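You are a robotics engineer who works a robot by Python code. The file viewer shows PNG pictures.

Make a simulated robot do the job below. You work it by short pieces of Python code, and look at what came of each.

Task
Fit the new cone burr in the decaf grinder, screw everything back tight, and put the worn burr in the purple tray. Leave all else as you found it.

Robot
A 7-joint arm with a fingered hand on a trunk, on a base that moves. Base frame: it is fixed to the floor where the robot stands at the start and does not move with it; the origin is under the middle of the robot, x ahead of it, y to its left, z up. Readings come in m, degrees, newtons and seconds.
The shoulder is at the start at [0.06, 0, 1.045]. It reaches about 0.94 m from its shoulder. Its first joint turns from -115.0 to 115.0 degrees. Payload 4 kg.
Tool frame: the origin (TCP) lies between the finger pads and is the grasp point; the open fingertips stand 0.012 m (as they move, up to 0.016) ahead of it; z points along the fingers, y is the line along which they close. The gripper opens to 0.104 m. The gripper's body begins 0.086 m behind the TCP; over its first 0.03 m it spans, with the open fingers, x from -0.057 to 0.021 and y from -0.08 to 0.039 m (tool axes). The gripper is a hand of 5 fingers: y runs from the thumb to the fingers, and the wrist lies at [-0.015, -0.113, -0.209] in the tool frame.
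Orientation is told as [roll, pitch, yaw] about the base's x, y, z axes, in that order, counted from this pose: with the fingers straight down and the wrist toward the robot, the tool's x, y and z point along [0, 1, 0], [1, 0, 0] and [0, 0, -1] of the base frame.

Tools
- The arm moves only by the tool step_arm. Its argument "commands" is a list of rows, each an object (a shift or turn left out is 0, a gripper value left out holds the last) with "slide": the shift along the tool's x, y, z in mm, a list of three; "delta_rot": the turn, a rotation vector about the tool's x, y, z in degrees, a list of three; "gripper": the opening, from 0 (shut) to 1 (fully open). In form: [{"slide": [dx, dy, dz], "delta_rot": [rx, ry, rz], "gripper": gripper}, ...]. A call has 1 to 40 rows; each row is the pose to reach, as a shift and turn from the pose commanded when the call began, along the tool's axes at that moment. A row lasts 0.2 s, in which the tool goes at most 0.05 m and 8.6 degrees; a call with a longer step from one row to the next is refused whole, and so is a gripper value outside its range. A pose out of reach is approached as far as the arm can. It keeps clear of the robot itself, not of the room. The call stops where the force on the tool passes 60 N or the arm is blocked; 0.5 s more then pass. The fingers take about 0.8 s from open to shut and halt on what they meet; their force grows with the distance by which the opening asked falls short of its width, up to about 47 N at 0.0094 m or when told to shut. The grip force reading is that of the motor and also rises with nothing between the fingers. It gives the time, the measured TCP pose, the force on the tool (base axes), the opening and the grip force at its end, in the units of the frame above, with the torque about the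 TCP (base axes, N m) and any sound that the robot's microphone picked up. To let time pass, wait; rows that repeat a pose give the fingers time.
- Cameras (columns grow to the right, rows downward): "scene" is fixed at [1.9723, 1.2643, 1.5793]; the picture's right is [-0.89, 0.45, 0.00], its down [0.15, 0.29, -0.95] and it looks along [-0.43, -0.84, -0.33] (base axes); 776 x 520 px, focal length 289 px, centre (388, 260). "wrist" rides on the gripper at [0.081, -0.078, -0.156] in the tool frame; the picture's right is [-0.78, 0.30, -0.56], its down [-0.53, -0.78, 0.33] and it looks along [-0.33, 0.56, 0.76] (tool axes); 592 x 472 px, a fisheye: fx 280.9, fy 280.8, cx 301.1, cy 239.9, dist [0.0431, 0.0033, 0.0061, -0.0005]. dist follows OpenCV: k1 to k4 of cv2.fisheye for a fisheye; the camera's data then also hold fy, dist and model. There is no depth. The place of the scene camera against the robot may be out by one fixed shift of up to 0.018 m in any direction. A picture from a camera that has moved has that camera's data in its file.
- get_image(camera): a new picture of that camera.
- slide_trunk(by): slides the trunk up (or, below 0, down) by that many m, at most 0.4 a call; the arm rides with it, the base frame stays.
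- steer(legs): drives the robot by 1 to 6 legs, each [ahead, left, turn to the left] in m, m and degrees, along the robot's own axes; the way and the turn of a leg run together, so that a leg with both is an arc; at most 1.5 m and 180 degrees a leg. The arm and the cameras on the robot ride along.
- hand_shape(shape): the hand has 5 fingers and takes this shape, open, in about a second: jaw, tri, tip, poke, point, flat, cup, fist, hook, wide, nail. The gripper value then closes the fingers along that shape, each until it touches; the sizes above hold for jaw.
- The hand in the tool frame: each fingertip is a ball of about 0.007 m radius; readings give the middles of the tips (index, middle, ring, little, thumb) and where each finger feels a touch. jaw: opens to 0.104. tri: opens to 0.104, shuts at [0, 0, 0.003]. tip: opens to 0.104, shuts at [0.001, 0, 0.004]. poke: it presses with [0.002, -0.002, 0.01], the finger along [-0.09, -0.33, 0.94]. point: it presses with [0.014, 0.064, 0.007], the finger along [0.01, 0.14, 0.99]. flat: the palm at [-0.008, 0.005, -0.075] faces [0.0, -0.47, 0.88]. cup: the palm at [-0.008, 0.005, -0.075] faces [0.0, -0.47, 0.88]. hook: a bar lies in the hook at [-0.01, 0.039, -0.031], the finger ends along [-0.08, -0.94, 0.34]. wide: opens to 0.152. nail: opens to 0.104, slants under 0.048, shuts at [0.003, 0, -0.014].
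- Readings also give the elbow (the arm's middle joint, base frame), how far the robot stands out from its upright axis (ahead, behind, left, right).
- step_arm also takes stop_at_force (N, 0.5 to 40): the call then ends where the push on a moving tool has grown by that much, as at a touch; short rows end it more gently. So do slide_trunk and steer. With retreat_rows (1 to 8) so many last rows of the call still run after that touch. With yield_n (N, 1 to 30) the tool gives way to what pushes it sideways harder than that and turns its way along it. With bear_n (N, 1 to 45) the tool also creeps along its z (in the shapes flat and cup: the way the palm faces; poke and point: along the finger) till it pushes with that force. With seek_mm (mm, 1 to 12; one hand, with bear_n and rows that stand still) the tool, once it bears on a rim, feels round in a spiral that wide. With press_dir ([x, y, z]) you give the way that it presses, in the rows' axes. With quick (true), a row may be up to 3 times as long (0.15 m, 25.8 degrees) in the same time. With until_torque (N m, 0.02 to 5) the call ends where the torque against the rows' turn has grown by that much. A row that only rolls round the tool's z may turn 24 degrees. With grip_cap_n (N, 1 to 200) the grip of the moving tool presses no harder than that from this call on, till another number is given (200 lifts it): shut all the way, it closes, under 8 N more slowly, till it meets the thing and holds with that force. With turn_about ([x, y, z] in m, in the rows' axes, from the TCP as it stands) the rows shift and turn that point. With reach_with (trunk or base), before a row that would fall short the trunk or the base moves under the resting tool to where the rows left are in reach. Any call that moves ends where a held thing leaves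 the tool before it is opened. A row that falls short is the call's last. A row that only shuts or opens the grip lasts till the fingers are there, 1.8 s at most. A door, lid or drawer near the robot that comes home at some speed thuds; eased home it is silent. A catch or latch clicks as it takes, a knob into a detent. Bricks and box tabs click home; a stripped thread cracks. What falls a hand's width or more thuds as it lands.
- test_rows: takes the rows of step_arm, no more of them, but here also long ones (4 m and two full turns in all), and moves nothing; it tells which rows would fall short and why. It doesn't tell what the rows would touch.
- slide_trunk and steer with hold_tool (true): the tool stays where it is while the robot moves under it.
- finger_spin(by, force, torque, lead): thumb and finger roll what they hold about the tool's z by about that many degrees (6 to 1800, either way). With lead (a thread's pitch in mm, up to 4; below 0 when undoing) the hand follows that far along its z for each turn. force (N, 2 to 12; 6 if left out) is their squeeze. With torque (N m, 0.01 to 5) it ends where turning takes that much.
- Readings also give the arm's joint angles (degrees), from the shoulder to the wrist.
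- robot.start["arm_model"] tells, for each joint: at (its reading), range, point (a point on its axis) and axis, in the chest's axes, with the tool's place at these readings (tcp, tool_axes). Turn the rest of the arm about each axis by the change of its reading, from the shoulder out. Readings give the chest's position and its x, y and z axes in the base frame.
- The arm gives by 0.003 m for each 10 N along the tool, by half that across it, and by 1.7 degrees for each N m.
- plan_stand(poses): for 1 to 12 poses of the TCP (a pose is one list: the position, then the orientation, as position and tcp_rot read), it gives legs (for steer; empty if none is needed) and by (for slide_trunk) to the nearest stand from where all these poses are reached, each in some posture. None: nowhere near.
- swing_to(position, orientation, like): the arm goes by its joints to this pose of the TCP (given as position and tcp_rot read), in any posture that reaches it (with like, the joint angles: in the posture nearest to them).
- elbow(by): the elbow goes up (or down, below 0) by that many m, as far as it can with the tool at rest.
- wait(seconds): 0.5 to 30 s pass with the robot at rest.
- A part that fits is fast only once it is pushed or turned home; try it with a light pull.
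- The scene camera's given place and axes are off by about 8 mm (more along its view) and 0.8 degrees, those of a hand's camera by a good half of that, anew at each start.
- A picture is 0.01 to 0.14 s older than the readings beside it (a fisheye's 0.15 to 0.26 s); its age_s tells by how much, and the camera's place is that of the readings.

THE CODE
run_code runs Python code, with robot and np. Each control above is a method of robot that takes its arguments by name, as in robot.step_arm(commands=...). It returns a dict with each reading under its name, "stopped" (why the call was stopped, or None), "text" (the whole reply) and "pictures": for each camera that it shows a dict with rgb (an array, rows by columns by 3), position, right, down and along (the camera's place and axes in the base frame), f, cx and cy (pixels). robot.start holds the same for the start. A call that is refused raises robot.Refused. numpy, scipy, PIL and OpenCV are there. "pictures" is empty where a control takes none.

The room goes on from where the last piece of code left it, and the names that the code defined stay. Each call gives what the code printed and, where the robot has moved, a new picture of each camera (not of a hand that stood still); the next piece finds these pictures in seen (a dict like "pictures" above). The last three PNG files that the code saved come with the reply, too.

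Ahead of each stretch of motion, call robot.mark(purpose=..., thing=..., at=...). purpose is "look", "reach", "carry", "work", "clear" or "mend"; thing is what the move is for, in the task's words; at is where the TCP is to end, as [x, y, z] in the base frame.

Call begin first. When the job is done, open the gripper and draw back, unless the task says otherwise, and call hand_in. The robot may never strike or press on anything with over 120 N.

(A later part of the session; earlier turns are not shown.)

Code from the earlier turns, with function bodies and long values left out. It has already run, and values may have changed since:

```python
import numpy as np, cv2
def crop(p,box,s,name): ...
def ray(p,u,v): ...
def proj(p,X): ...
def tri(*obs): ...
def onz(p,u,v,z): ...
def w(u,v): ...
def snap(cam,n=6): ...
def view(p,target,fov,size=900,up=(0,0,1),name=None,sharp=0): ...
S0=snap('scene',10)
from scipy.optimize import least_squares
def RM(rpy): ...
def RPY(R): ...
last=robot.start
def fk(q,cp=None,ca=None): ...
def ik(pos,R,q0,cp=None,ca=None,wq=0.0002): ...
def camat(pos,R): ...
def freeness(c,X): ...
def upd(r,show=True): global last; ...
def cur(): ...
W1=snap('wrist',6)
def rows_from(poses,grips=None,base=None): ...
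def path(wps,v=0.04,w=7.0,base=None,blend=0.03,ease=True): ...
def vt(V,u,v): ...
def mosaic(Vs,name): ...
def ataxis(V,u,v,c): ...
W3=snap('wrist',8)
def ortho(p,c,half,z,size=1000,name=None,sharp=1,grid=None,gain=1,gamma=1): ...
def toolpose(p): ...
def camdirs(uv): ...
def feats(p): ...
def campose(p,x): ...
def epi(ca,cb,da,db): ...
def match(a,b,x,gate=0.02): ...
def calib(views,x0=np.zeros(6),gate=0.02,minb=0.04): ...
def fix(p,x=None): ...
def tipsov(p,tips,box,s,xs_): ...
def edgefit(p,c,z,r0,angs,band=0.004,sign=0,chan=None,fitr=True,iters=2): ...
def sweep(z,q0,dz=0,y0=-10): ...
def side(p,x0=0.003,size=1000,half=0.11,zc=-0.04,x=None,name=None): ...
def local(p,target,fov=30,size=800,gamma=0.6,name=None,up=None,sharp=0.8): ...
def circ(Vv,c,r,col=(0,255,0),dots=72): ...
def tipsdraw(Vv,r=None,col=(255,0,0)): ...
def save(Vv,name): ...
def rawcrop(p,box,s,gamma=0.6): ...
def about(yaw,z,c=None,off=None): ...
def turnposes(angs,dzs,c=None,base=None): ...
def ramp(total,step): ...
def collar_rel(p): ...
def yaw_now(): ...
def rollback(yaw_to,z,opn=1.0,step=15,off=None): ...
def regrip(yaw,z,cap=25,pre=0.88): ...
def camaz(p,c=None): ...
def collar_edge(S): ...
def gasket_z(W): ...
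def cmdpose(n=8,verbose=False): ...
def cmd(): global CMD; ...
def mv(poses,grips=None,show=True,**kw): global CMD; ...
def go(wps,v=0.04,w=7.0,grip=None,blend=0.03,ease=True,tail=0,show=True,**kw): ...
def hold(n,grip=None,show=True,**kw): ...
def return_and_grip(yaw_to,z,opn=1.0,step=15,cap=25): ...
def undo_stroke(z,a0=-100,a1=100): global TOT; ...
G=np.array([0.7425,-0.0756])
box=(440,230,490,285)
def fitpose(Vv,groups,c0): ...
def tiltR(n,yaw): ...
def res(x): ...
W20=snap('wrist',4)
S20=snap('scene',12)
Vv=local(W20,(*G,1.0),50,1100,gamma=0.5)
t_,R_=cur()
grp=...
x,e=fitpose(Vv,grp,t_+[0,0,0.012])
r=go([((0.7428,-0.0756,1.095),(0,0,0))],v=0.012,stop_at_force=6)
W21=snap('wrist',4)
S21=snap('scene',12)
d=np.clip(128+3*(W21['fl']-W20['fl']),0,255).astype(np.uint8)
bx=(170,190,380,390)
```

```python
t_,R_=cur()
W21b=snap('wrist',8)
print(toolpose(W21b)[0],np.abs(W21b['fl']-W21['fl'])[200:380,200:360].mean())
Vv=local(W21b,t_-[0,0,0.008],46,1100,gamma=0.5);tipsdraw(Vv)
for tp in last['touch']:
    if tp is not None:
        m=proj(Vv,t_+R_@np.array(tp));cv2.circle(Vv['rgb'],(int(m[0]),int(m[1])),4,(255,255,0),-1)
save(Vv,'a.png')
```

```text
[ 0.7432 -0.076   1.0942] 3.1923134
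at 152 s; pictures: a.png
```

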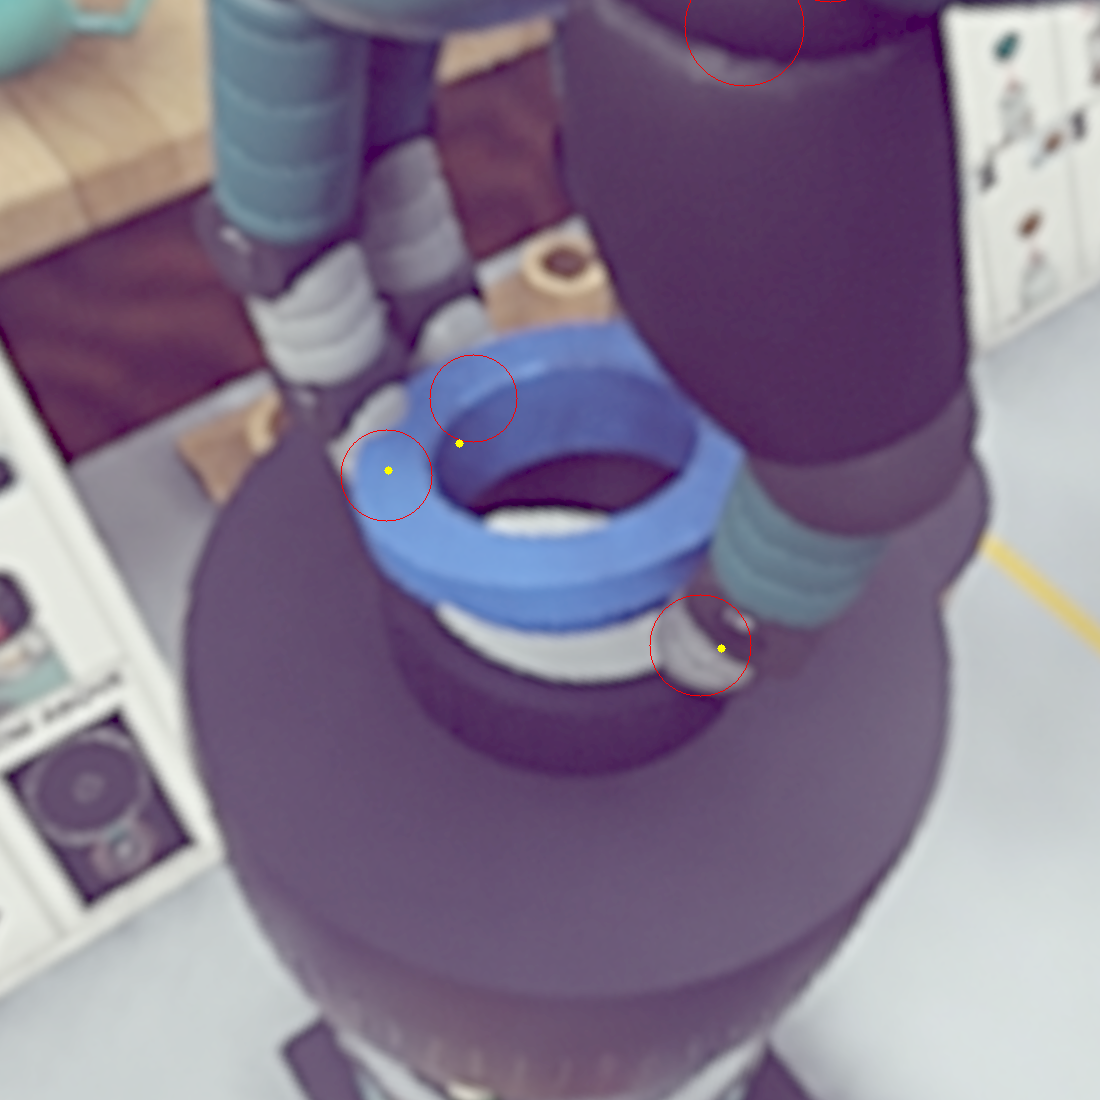

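```python
grp=[(0.060,0,[(187,640),(200,560),(250,480),(948,690),(945,620),(570,997),(400,958),(750,955)]),
     (0.027,0,[(570,775),(480,755),(410,690),(680,745)])]
x,e=fitpose(Vv,grp,t_-[0,0,0.022]);print(x[:3]-t_,x[3:],e)
n2=np.array([x[3],x[4],1]);n2/=np.linalg.norm(n2)
for h in (0.015,0.018,0.021,0.024):
    c=x[:3]+h*n2;o_=[]
    for u,v in [(440,608),(500,660),(580,682),(650,670),(570,705),(480,672),(560,507),(490,517)]:
        o,d=ray(Vv,u,v);X=o+d*((c-o)@n2)/(d@n2);o_.append(np.linalg.norm(X-c))
    print(h,np.array(o_))
g2=[(0.0288,0,[(355,480),(380,410),(450,355),(540,326),(620,325),(400,550),(480,582),(560,586),(640,562),(710,515)]),(0.0177,0,[(435,470),(465,412),(520,378),(590,366),(660,380),(697,430),(670,485),(600,525),(530,535),(465,515)])]
x2,e2=fitpose(Vv,g2,t_+[0,0,0.01]);print('gasket',x2[:3]-t_,x2[3:],e2)
for h,rr in [(0,0.06),(0,0.027),(0.021,0.027),(0.021,0.0225)]: circ(Vv,x[:3]+h*n2,rr)
save(Vv,'a.png')
```

```text
[-0.0011 -0.0026 -0.0274] [-0.0222 -0.0096] 0.0005962619484764591
0.015 [0.0208 0.0198 0.0206 0.0215 0.0242 0.023  0.0106 0.0148]
0.018 [0.0215 0.0214 0.0223 0.0229 0.0259 0.0244 0.0083 0.0135]
0.021 [0.0223 0.023  0.024  0.0244 0.0276 0.0259 0.0061 0.0126]
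0.024 [0.0232 0.0246 0.0258 0.0258 0.0292 0.0274 0.0039 0.012 ]
gasket [ 0.0029 -0.0048  0.01  ] [ 0.243  -0.0188] 0.0009185332291307527
at 152 s; pictures: a.png
```

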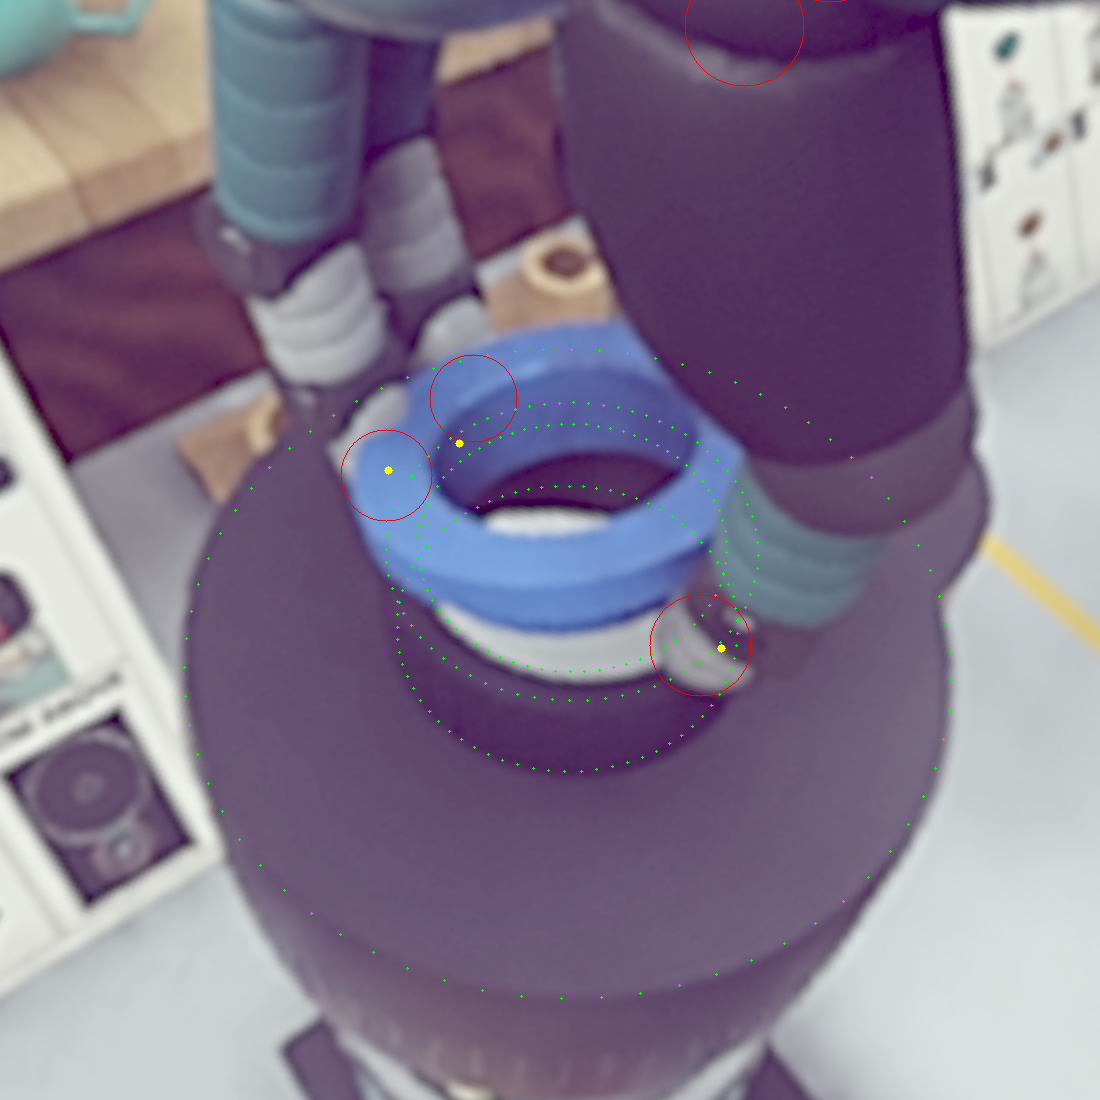

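```python
robot.mark(purpose='mend',thing='grinder collar',at=[*G,1.016])
r=go([((0.7428,-0.0750,1.045),(0,0,0))],v=0.012,stop_at_force=None) if False else None
r=go([((0.7428,-0.0750,1.04),(0,0,0)),((0.7428,-0.0750,1.008),(0,0,0))],v=0.005,stop_at_force=3);print(r['fingertips'])
W22=snap('wrist',4);S22=snap('scene',12)
mosaic([rawcrop(S22,box,14,0.7),local(W22,(*G,0.995),56,770,gamma=0.5)],'a.png')
```

```text
stopped: stopped in row 19: the force on the tool changed by as much as was asked; the commanded pose now lies on the row's line, as far along as the tool got | clock=156.6 position=[0.7435, -0.0744, 1.0213] tcp_rot=[-0.2, 0.1, 0.1] force=[-0.6, -0.2, 0.6] moment=[0.0, 0.01, -0.02] opening=0.0164 gripper_force=18.0 joint angles=[43.7, 36.3, 43.2, 99.1, -47.5, 20.9, 25.7]
  extra: {"joints allow a turn about the tool's z of": [170.0, -140.0], 'stopped in row 19': "the force on the tool changed by as much as was asked; the commanded pose now lies on the row's line, as far along as the tool got"}
[[0.0071, 0.0095, 0.0014], [-0.0093, 0.0073, 0.0002], [-0.0252, -0.0042, -0.0664], [-0.037, -0.0053, -0.0715], [0.0019, -0.001, -0.0034]]
at 158 s; pictures: scene, wrist, a.png
```

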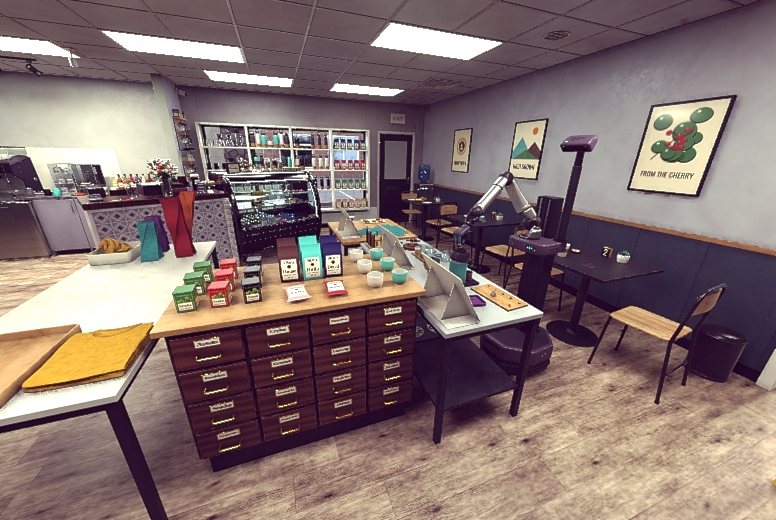

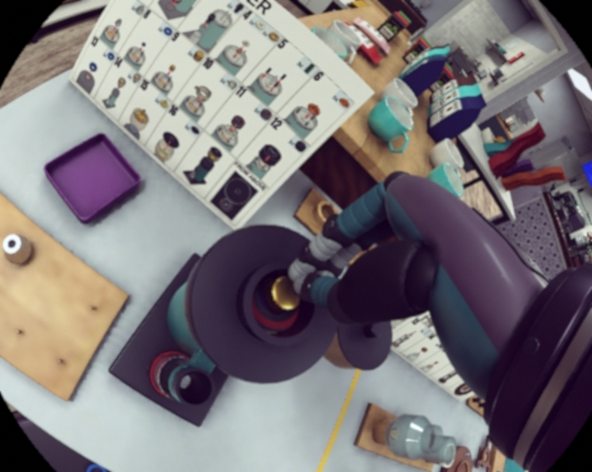

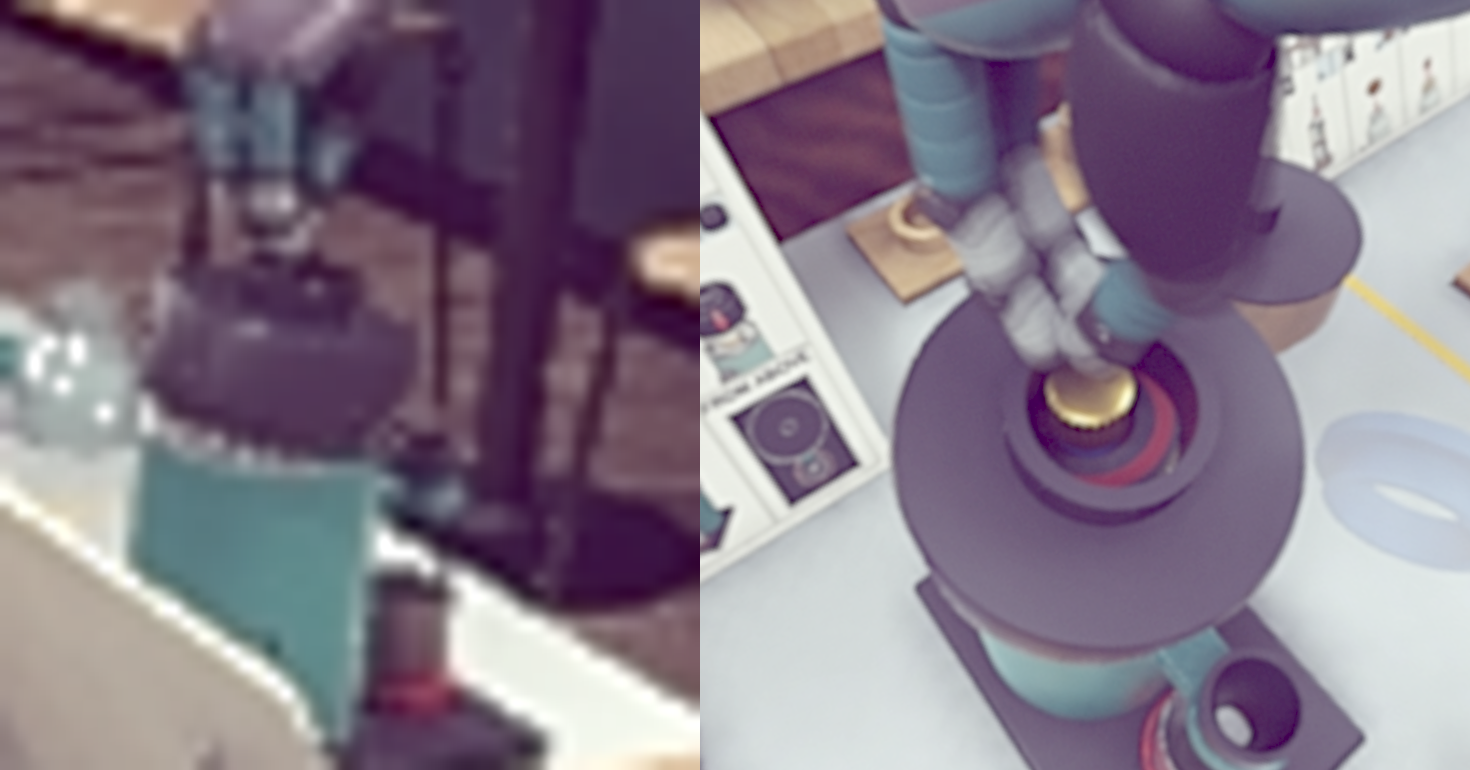

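```python
print(last['text'])
W23=snap('wrist',8);S23=snap('scene',12)
mosaic([rawcrop(W23,(40,400,200,472),8,0.6)],'a.png')
mosaic([rawcrop(S,(480,300,580,380),8,0.6) for S in (S21,S23)],'b.png')
d=np.abs(S23['fl']-S21['fl']).max(2);print(np.argwhere(d[300:]>25)+[300,0])
```

```text
clock: 156.6
position: [0.7435, -0.0744, 1.0213]
tcp_rot: [-0.2, 0.1, 0.1]
force: [-0.6, -0.2, 0.6]
moment: [0.0, 0.01, -0.02]
opening: 0.0164
gripper_force: 18.0
shape: tri
fingertips: [[0.0071, 0.0095, 0.0014], [-0.0093, 0.0073, 0.0002], [-0.0252, -0.0042, -0.0664], [-0.037, -0.0053, -0.0715], [0.0019, -0.001, -0.0034]]
joint angles: [43.7, 36.3, 43.2, 99.1, -47.5, 20.9, 25.7]
elbow: [0.3424, -0.1429, 1.4276]
joints allow a turn about the tool's z of: [170.0, -140.0]
trunk travel left (down, up): [-0.724, 0.266]
robot x, y, heading: [0.131, 0.0033, -0.1]
stands out: [0.663, 0.276, 0.276, 0.276]
chest position: [0.1336, 0.0002, 1.1439]
chest axes: [[1.0, 0.0008, -0.0014], [-0.0008, 1.0, 0.0], [0.0014, 0.0, 1.0]]
stopped in row 19: the force on the tool changed by as much as was asked; the commanded pose now lies on the row's line, as far along as the tool got
[[303 417]
 [304 418]
 [313 443]
 [340 489]
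 [378 758]]
at 158 s; pictures: a.png, b.png
```

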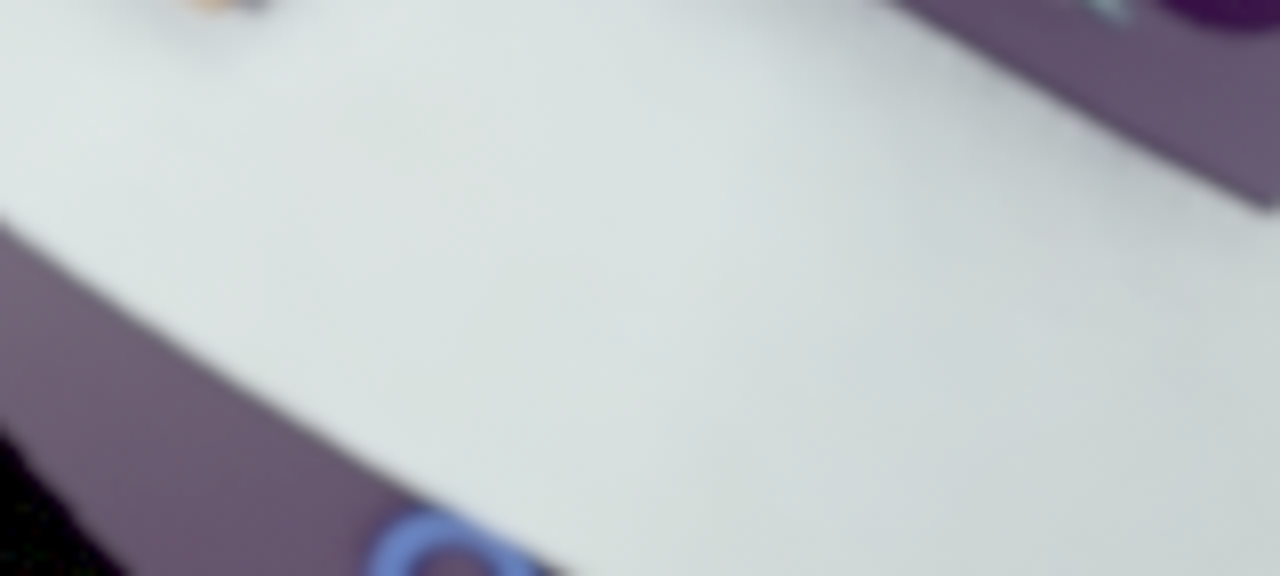

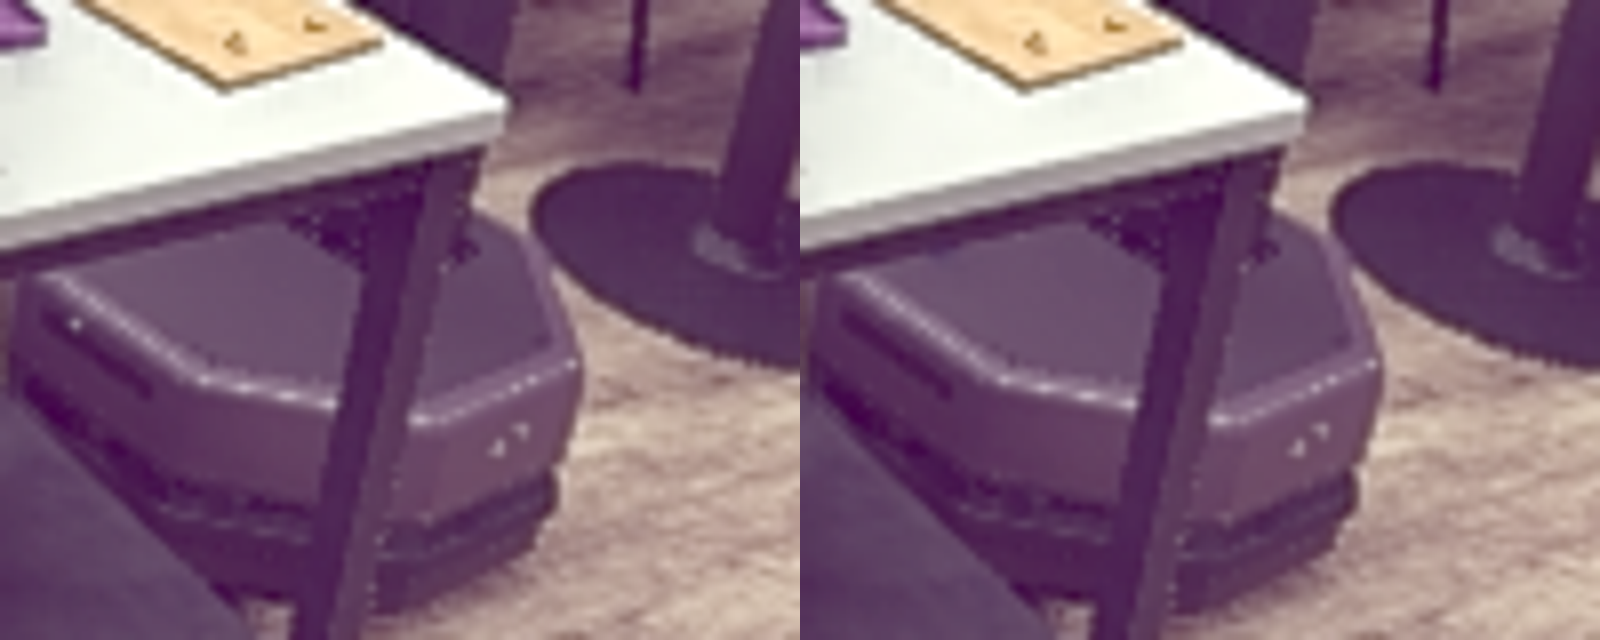

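```python
print('led',tri((fix(W1),279,428),(fix(W3),212,462)))
zb=0.25
for z in (0.22,0.25,0.28,0.31):
    print(z,onz(fix(W23),40+460/8-.5,400+590/8-.5,z),[onz(fix(W23),40+u/8-.5,400+v/8-.5,z) for u,v in ((365,575),(420,508))])
_=ortho(fix(W1),(0.2,0.0),0.35,0.27,700,grid=0.1,gamma=0.5);__=ortho(fix(W23),(0.2,0.0),0.35,0.27,700,grid=0.1,gamma=0.5)
mosaic([_,__],'a.png')
mosaic([rawcrop(S23,(480,120,630,380),4,0.5),rawcrop(S0,(480,120,630,380),4,0.5)],'b.png')
```

```text
led (array([ 0.2048, -0.1889,  0.2575]), [0.0032, 0.0032])
0.22 [ 0.2526 -0.0825  0.22  ] [array([ 0.2436, -0.0486,  0.22  ]), array([ 0.2775, -0.0579,  0.22  ])]
0.25 [ 0.2656 -0.0798  0.25  ] [array([ 0.2568, -0.0469,  0.25  ]), array([ 0.2897, -0.0559,  0.25  ])]
0.28 [ 0.2785 -0.077   0.28  ] [array([ 0.2701, -0.0451,  0.28  ]), array([ 0.3018, -0.0539,  0.28  ])]
0.31 [ 0.2915 -0.0742  0.31  ] [array([ 0.2833, -0.0434,  0.31  ]), array([ 0.314 , -0.0519,  0.31  ])]
at 158 s; pictures: a.png, b.png
```

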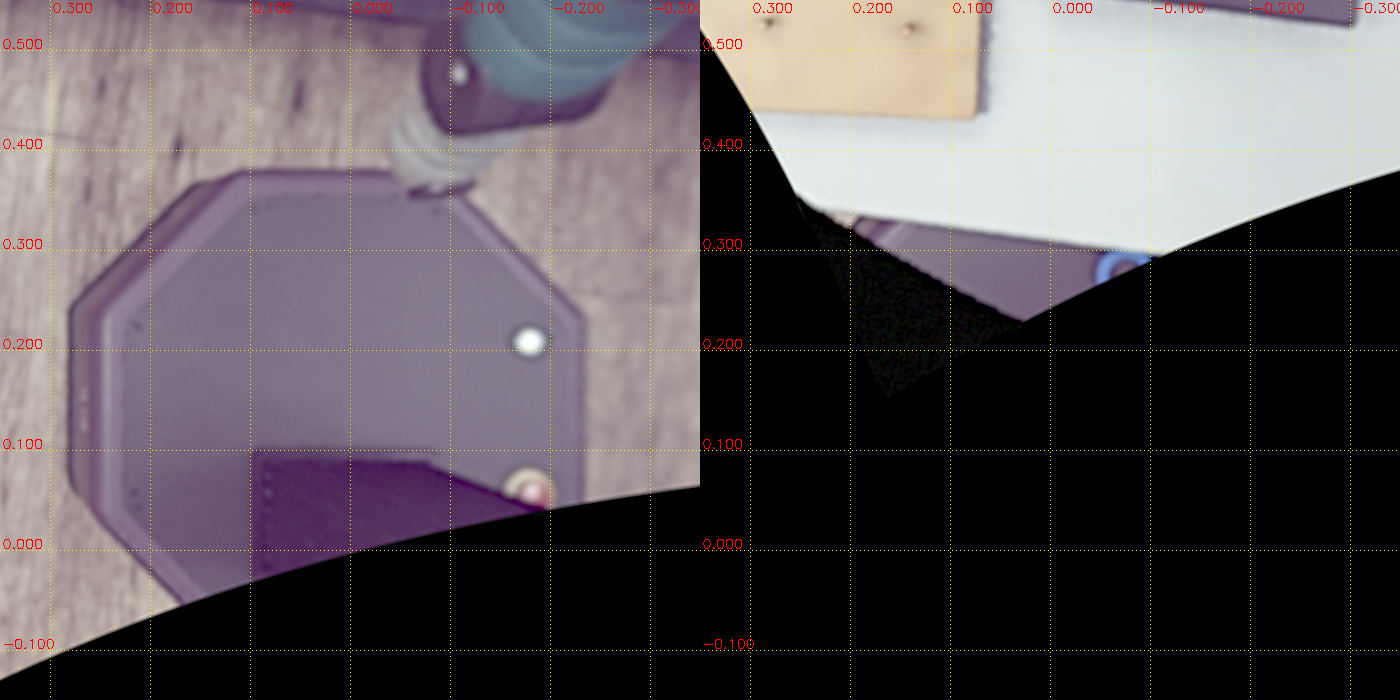

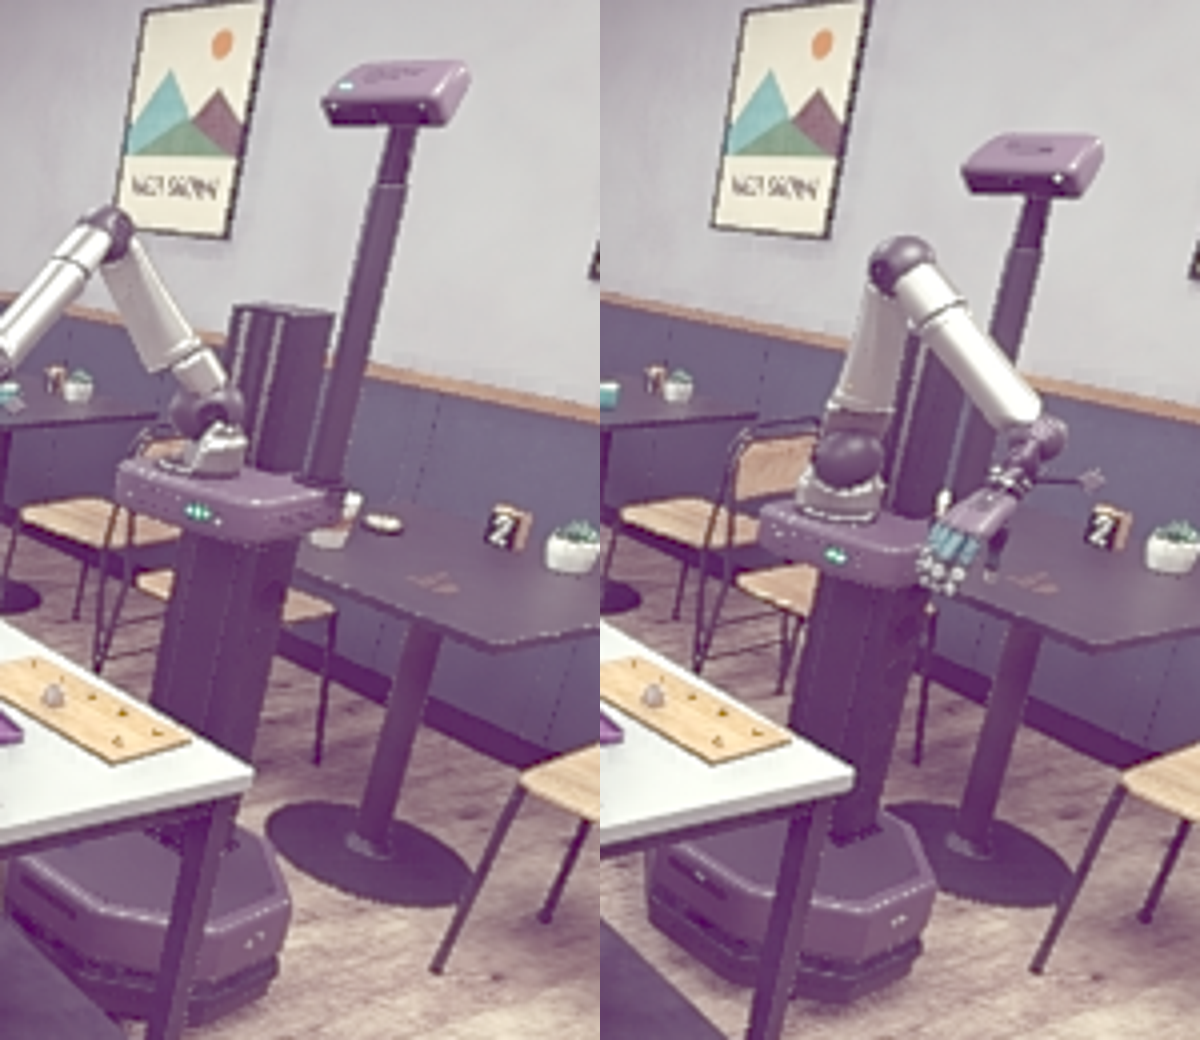

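```python
GK=np.array([0.27,-0.079])
def tst(wps):
    return robot.test_rows(commands=rows_from([(np.array(p),RM(o) if np.shape(o)==(3,) else o) for p,o in wps],None,cmd()))['text'].split('\nfingertips')[0]
for z in (0.262,0.30,0.36):
  for yaw in (90,135,-90):
    print(z,yaw,tst([((*GK,z),(0,0,yaw))]))
```

```text
0.262 90 would fall short: row 1 (row 1: the arm would meet the robot's body; short by 0.248 m and 25.0 degrees; no clear posture reaches the last pose from here; it does with the base 0.0 m ahead and 0.2 to the left and the trunk moved by -0.3; with reach_with the robot looks for a place from which the rows are in reach)
0.262 135 would fall short: row 1 (row 1: the arm would meet the robot's body; short by 0.26 m and 39.0 degrees; no clear posture reaches the last pose from here; it does with the base 0.0 m ahead and 0.2 to the left and the trunk moved by -0.3; with reach_with the robot looks for a place from which the rows are in reach)
0.262 -90 would fall short: row 1 (row 1: the arm would meet the robot's body; short by 0.26 m and 26.0 degrees; no clear posture reaches the last pose from here; it does with the base 0.0 m ahead and 0.2 to the left and the trunk moved by -0.3; with reach_with the robot looks for a place from which the rows are in reach)
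0.3 90 would fall short: row 1 (row 1: the arm would meet the robot's body; short by 0.211 m and 22.0 degrees; the last pose is in reach with the trunk moved by -0.2 m; with reach_with the robot looks for a place from which the rows are in reach)
0.3 135 would fall short: row 1 (row 1: the arm would meet the robot's body; short by 0.214 m and 34.0 degrees; the last pose is in reach with the trunk moved by -0.2 m; with reach_with the robot looks for a place from which the rows are in reach)
0.3 -90 would fall short: row 1 (row 1: the arm would meet the robot's body; short by 0.215 m and 22.0 degrees; the last pose is in reach with the trunk moved by -0.3 m; with reach_with the robot looks for a place from which the rows are in reach)
0.36 90 would fall short: row 1 (row 1: the arm would meet the robot's body; short by 0.129 m and 15.0 degrees; the last pose is in reach with the trunk moved by -0.15 m; with reach_with the robot looks for a place from which the rows are in reach)
0.36 135 would fall short: row 1 (row 1: the arm would meet the robot's body; short by 0.143 m and 24.0 degrees; the last pose is in reach with the trunk moved by -0.15 m; with reach_with the robot looks for a place from which the rows are in reach)
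0.36 -90 would fall short: row 1 (row 1: the arm would meet the robot's body; short by 0.167 m and 19.0 degrees; the last pose is in reach with the trunk moved by -0.25 m; with reach_with the robot looks for a place from which the rows are in reach)
at 158 s; pictures: scene, wrist
```

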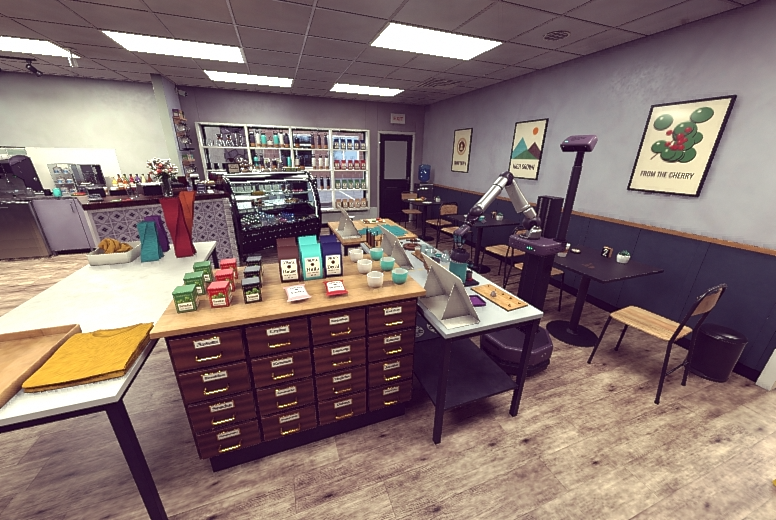

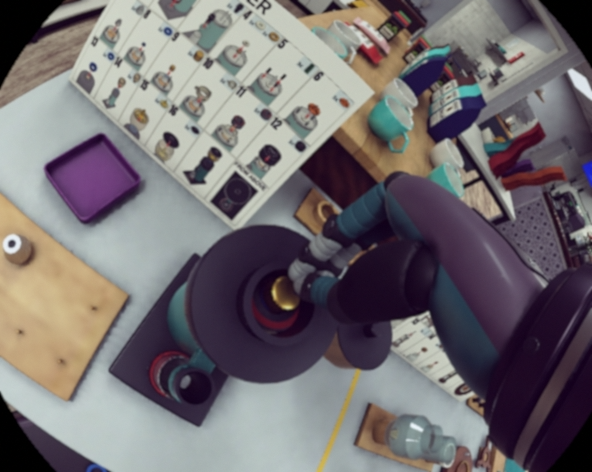

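```python
def okpose(p,o):
    t=tst([(p,o)]);return ('no clear posture' not in t),t
for yaw in (90,135):
    lo,hi=0.262,0.30
    for _ in range(5):
        m=(lo+hi)/2;ok,t=okpose((*GK,m),(0,0,yaw))
        if ok: hi=m;tt=t
        else: lo=m
    print(yaw,lo,hi,tt[-190:])
```

```text
90 0.27031250000000007 0.2715 t the robot's body; short by 0.238 m and 24.0 degrees; the last pose is in reach with the trunk moved by -0.2 m; with reach_with the robot looks for a place from which the rows are in reach)
135 0.27031250000000007 0.2715 t the robot's body; short by 0.244 m and 37.0 degrees; the last pose is in reach with the trunk moved by -0.2 m; with reach_with the robot looks for a place from which the rows are in reach)
at 158 s; pictures: scene, wrist
```

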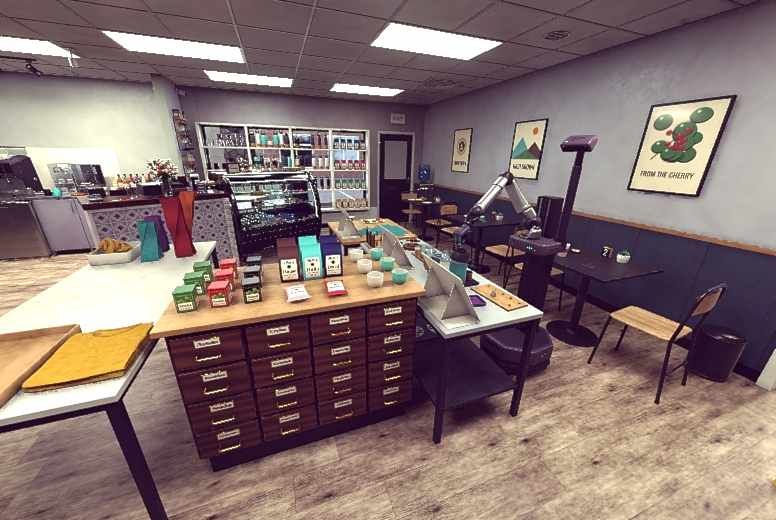

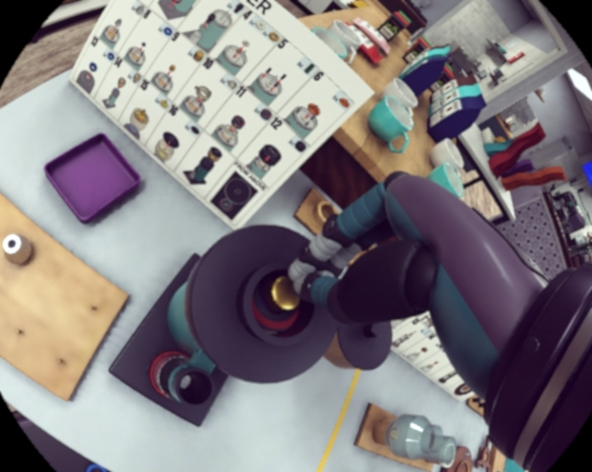

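```python
Vv=local(W23,(*G,0.99),50,1100,gamma=0.45,name='a.png')
```

```text
at 158 s; pictures: a.png
```

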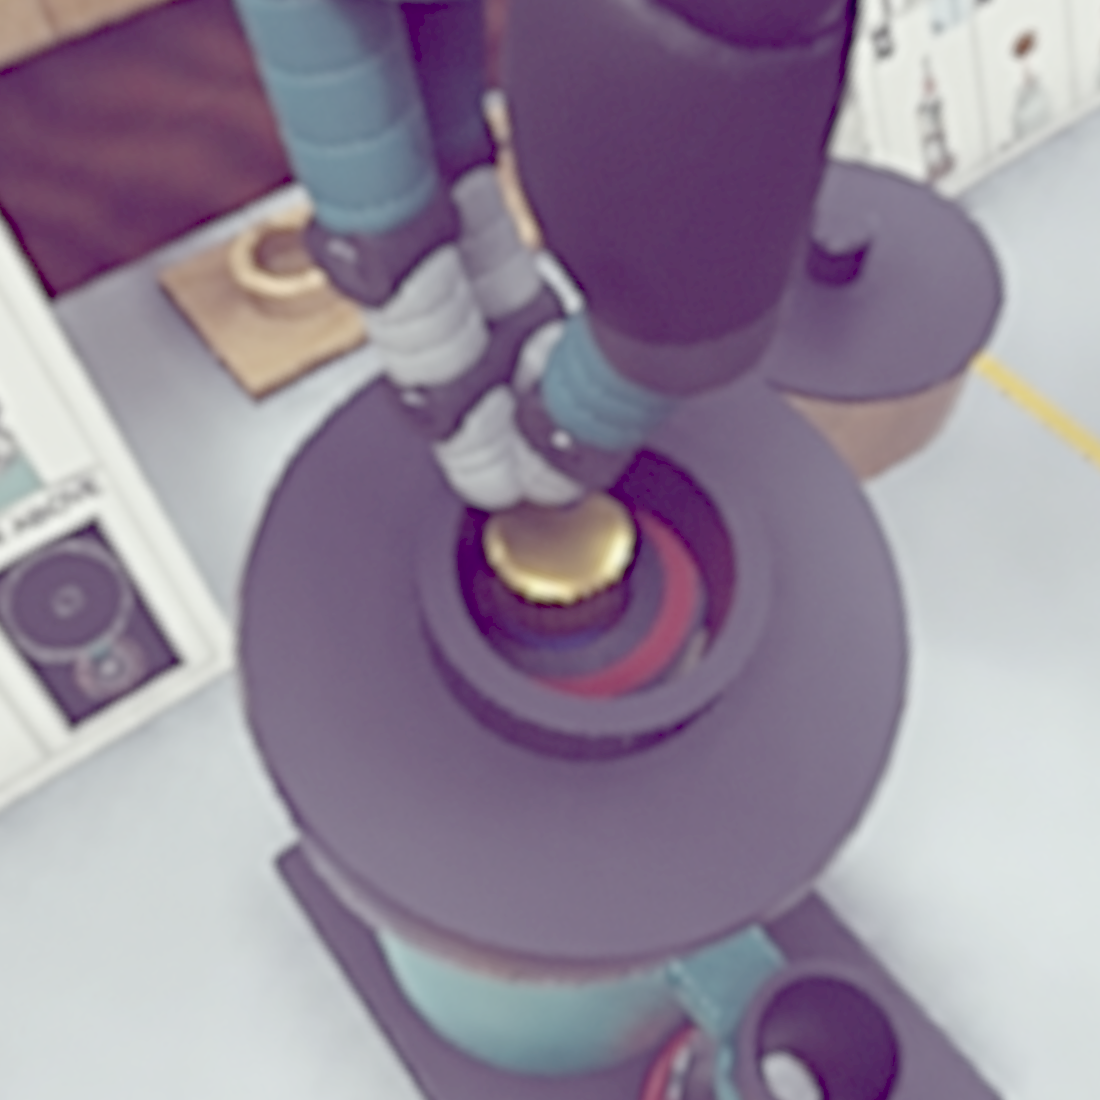

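```python
gA=[[(240,640),(255,540),(300,440),(380,378),(790,400),(860,480),(905,630),(880,770),(800,880),(700,940),(590,960),(450,935),(330,850),(260,740)],
[(457,545),(480,625),(540,682),(610,699),(690,672),(735,590),(715,505),(650,450)],
[(418,560),(445,655),(510,712),(600,737),(690,712),(770,590)],[(600,760),(500,738),(680,735)]]
def fitcollar(Vv,gA,c0,rc=0.0595):
    def res(x):
        n=np.array([x[3],x[4],1.]);n/=np.linalg.norm(n);out=[]
        for (rr,h),pts in zip(((rc,0),(x[5],x[7]),(x[6],x[7]),(x[6],0)),gA):
            c=x[:3]+n*h
            for u,v in pts:
                o,d=ray(Vv,u,v);X=o+d*((c-o)@n)/(d@n);out.append(np.linalg.norm(X-c)-rr)
        return np.array(out)
    s=least_squares(res,np.r_[c0,0,0,0.0225,0.028,0.02]);print(s.x,s.fun.std(),np.sqrt(np.diag(np.linalg.inv(s.jac.T@s.jac)))*s.fun.std());return s.x
for rc in (0.059,0.0605): x=fitcollar(Vv,gA,[*G,0.985],rc)
```

```text
[ 0.7319 -0.0727  0.9861 -0.2189  0.1004  0.022   0.0278  0.0242] 0.0003967072118003687 [0.0002 0.0002 0.0005 0.0092 0.0135 0.0003 0.0003 0.0016]
[ 0.7336 -0.0747  0.9815 -0.2189  0.1004  0.0225  0.0285  0.0249] 0.00040679298833249126 [0.0002 0.0002 0.0005 0.0092 0.0135 0.0003 0.0003 0.0017]
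at 158 s; pictures: none, as the robot has not moved
```

```python
ct=np.array([0.7328,-0.0737,0.984]);n_=np.array([-0.219,0.100,1.]);n_/=np.linalg.norm(n_);Rt=tiltR(n_,-15)
robot.mark(purpose='mend',thing='grinder collar',at=(ct+0.0135*n_).tolist())
p0,Rc=cmd()
r=go([(p0+[-0.004,0.002,0.012],Rc),(ct+0.048*n_,Rt)],v=0.012,w=4,grip=0.78,blend=0.01,tail=1)
W24=snap('wrist',6)
Vv2=local(W24,ct+0.005*n_,50,1100,gamma=0.45)
for h,rr in [(0,0.0598),(0.024,0.0222),(0.024,0.028),(0,0.028)]:
    e1=np.cross(n_,[0,1,0]);e1/=np.linalg.norm(e1);e2=np.cross(n_,e1)
    for a in np.linspace(0,2*np.pi,48,endpoint=False):
        m=proj(Vv2,ct+h*n_+rr*(np.cos(a)*e1+np.sin(a)*e2));cv2.circle(Vv2['rgb'],(int(m[0]),int(m[1])),1,(0,255,0),-1)
save(Vv2,'a.png')
```

```text
stopped: None | clock=161.5 position=[0.7207, -0.0691, 1.0314] tcp_rot=[-2.2, -13.3, -14.9] force=[-0.3, 0.8, 0.8] moment=[-0.02, 0.03, 0.0] opening=0.0845 gripper_force=0.1 joint angles=[-23.2, 26.8, -34.4, 114.1, -23.2, -6.8, 37.4]
  extra: {"joints allow a turn about the tool's z of": [190.0, -20.0]}
at 161 s; pictures: scene, wrist, a.png
```

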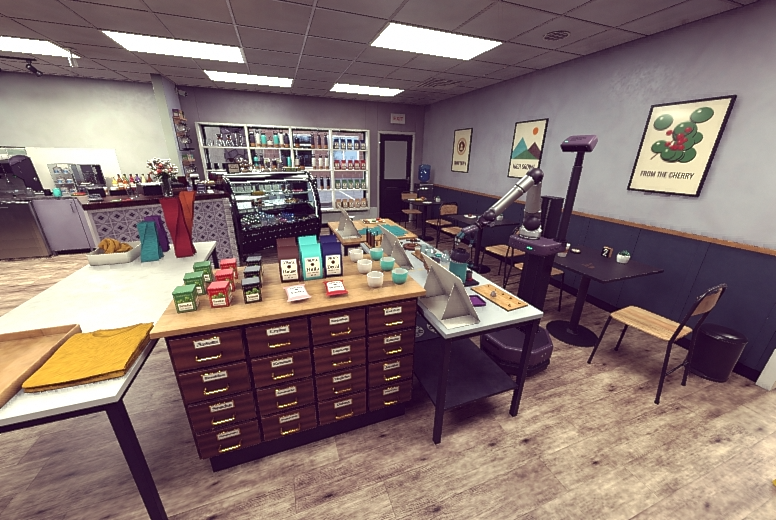

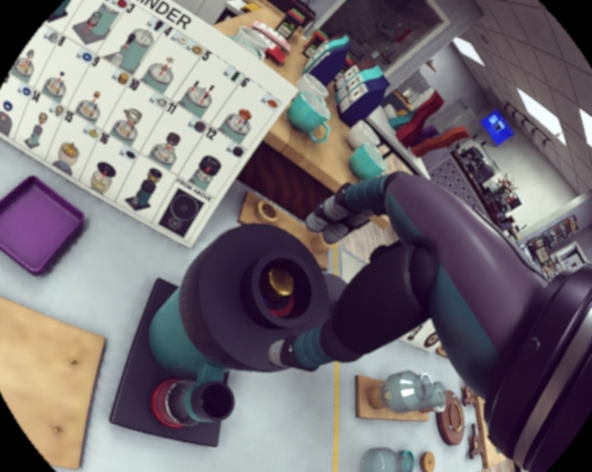

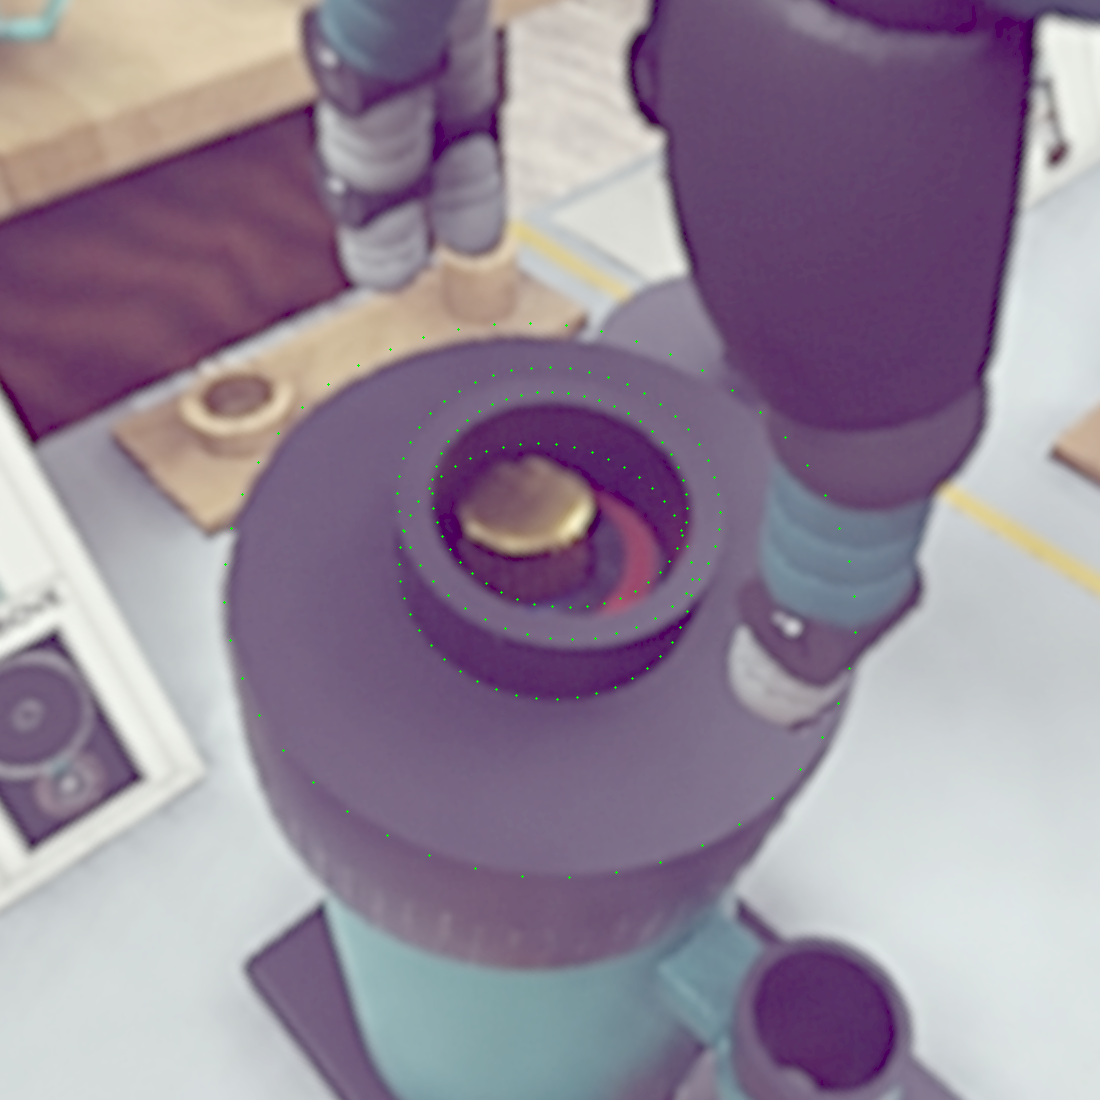

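```python
gB=[[(225,600),(240,520),(290,430),(380,365),(510,337),(600,345),(700,378),(560,875),(700,845),(400,835),(840,705)],
[(433,500),(460,435),(560,403),(640,430),(690,520),(665,585),(580,613),(480,580)],
[(405,530),(470,613),(575,648),(660,630)],[(555,700),(450,665),(650,672)]]
fitcollar(Vv2,gB,ct,0.0598)
def res(x):
    n=np.array([x[3],x[4],1.]);n/=np.linalg.norm(n);out=[]
    for Vx,gg in ((Vv,gA),(Vv2,gB)):
      for (rr,h),pts in zip(((x[8],0),(x[5],x[7]),(x[6],x[7]),(x[6],0)),gg):
        c=x[:3]+n*h
        for u,v in pts:
            o,d=ray(Vx,u,v);X=o+d*((c-o)@n)/(d@n);out.append(np.linalg.norm(X-c)-rr)
    return np.array(out)
s=least_squares(res,np.r_[ct,-0.2,0.1,0.0225,0.028,0.02,0.06]);print(s.x,s.fun.std())
```

```text
[ 0.7324 -0.0743  0.9832 -0.1943  0.0496  0.0229  0.0288  0.0206] 0.00038644303233255014 [0.0004 0.0003 0.0006 0.0071 0.0063 0.0002 0.0002 0.0005]
[ 0.7335 -0.0751  0.9818 -0.1911  0.0546  0.0231  0.0291  0.0208  0.0606] 0.0005243777084888537
at 161 s; pictures: none, as the robot has not moved
```

```python
ct=np.array([0.7332,-0.0749,0.9822]);n_=np.array([-0.192,0.053,1.]);n_/=np.linalg.norm(n_);Rt=tiltR(n_,-15)
r=go([(ct+0.03*n_,Rt),(ct+0.0115*n_,Rt)],v=0.005,w=2,grip=0.74,blend=0.005,stop_at_force=2.5)
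print((np.array(last['position'])-ct)@n_)
r=hold(3,grip=0.0,grip_cap_n=15);print(r['fingertips'])
W25=snap('wrist',6);t_,R_=cur()
Vv=local(W25,t_-[0,0,0.008],50,1000,gamma=0.45,name='a.png')
```

```text
stopped: stopped in row 10: the force on the tool changed by as much as was asked; the commanded pose now lies on the row's line, as far along as the tool got | clock=164.4 position=[0.7302, -0.0759, 0.9937] tcp_rot=[-0.3, -11.3, -15.2] force=[-0.3, -0.4, 1.4] moment=[0.0, 0.01, -0.02] opening=0.076 gripper_force=0.2 joint angles=[-14.9, 31.6, -27.1, 112.1, -24.7, -9.8, 39.0]
  extra: {'touch': [None, [-0.0065, 0.0461, 0.0121], None, None, [0.0033, -0.0515, 0.0111]], "joints allow a turn about the tool's z of": [190.0, -20.0], 'stopped in row 10': "the force on the tool changed by as much as was asked; the commanded pose now lies on the row's line, as far along as the tool got"}
0.011791375349828914
stopped: None | clock=165.6 position=[0.7319, -0.0748, 0.9956] tcp_rot=[-0.2, -11.4, -15.2] force=[2.6, -0.7, 2.8] moment=[-0.01, -0.04, -0.02] opening=0.0585 gripper_force=0.0 joint angles=[-14.9, 31.6, -27.1, 112.0, -24.7, -9.7, 39.0]
  extra: {'mean force': [-0.04, -0.1, 2.39], 'touch': [[0.0072, 0.0267, 0.0037], [-0.0077, 0.0301, 0.0109], None, None, [0.003, -0.046, 0.012]], "joints allow a turn about the tool's z of": [190.0, -20.0]}
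[[0.0094, 0.0331, 0.0039], [-0.0086, 0.0318, 0.0048], [-0.0255, -0.0073, -0.0544], [-0.0363, -0.0084, -0.0615], [0.0006, -0.0409, 0.0026]]
at 166 s; pictures: scene, wrist, a.png
```

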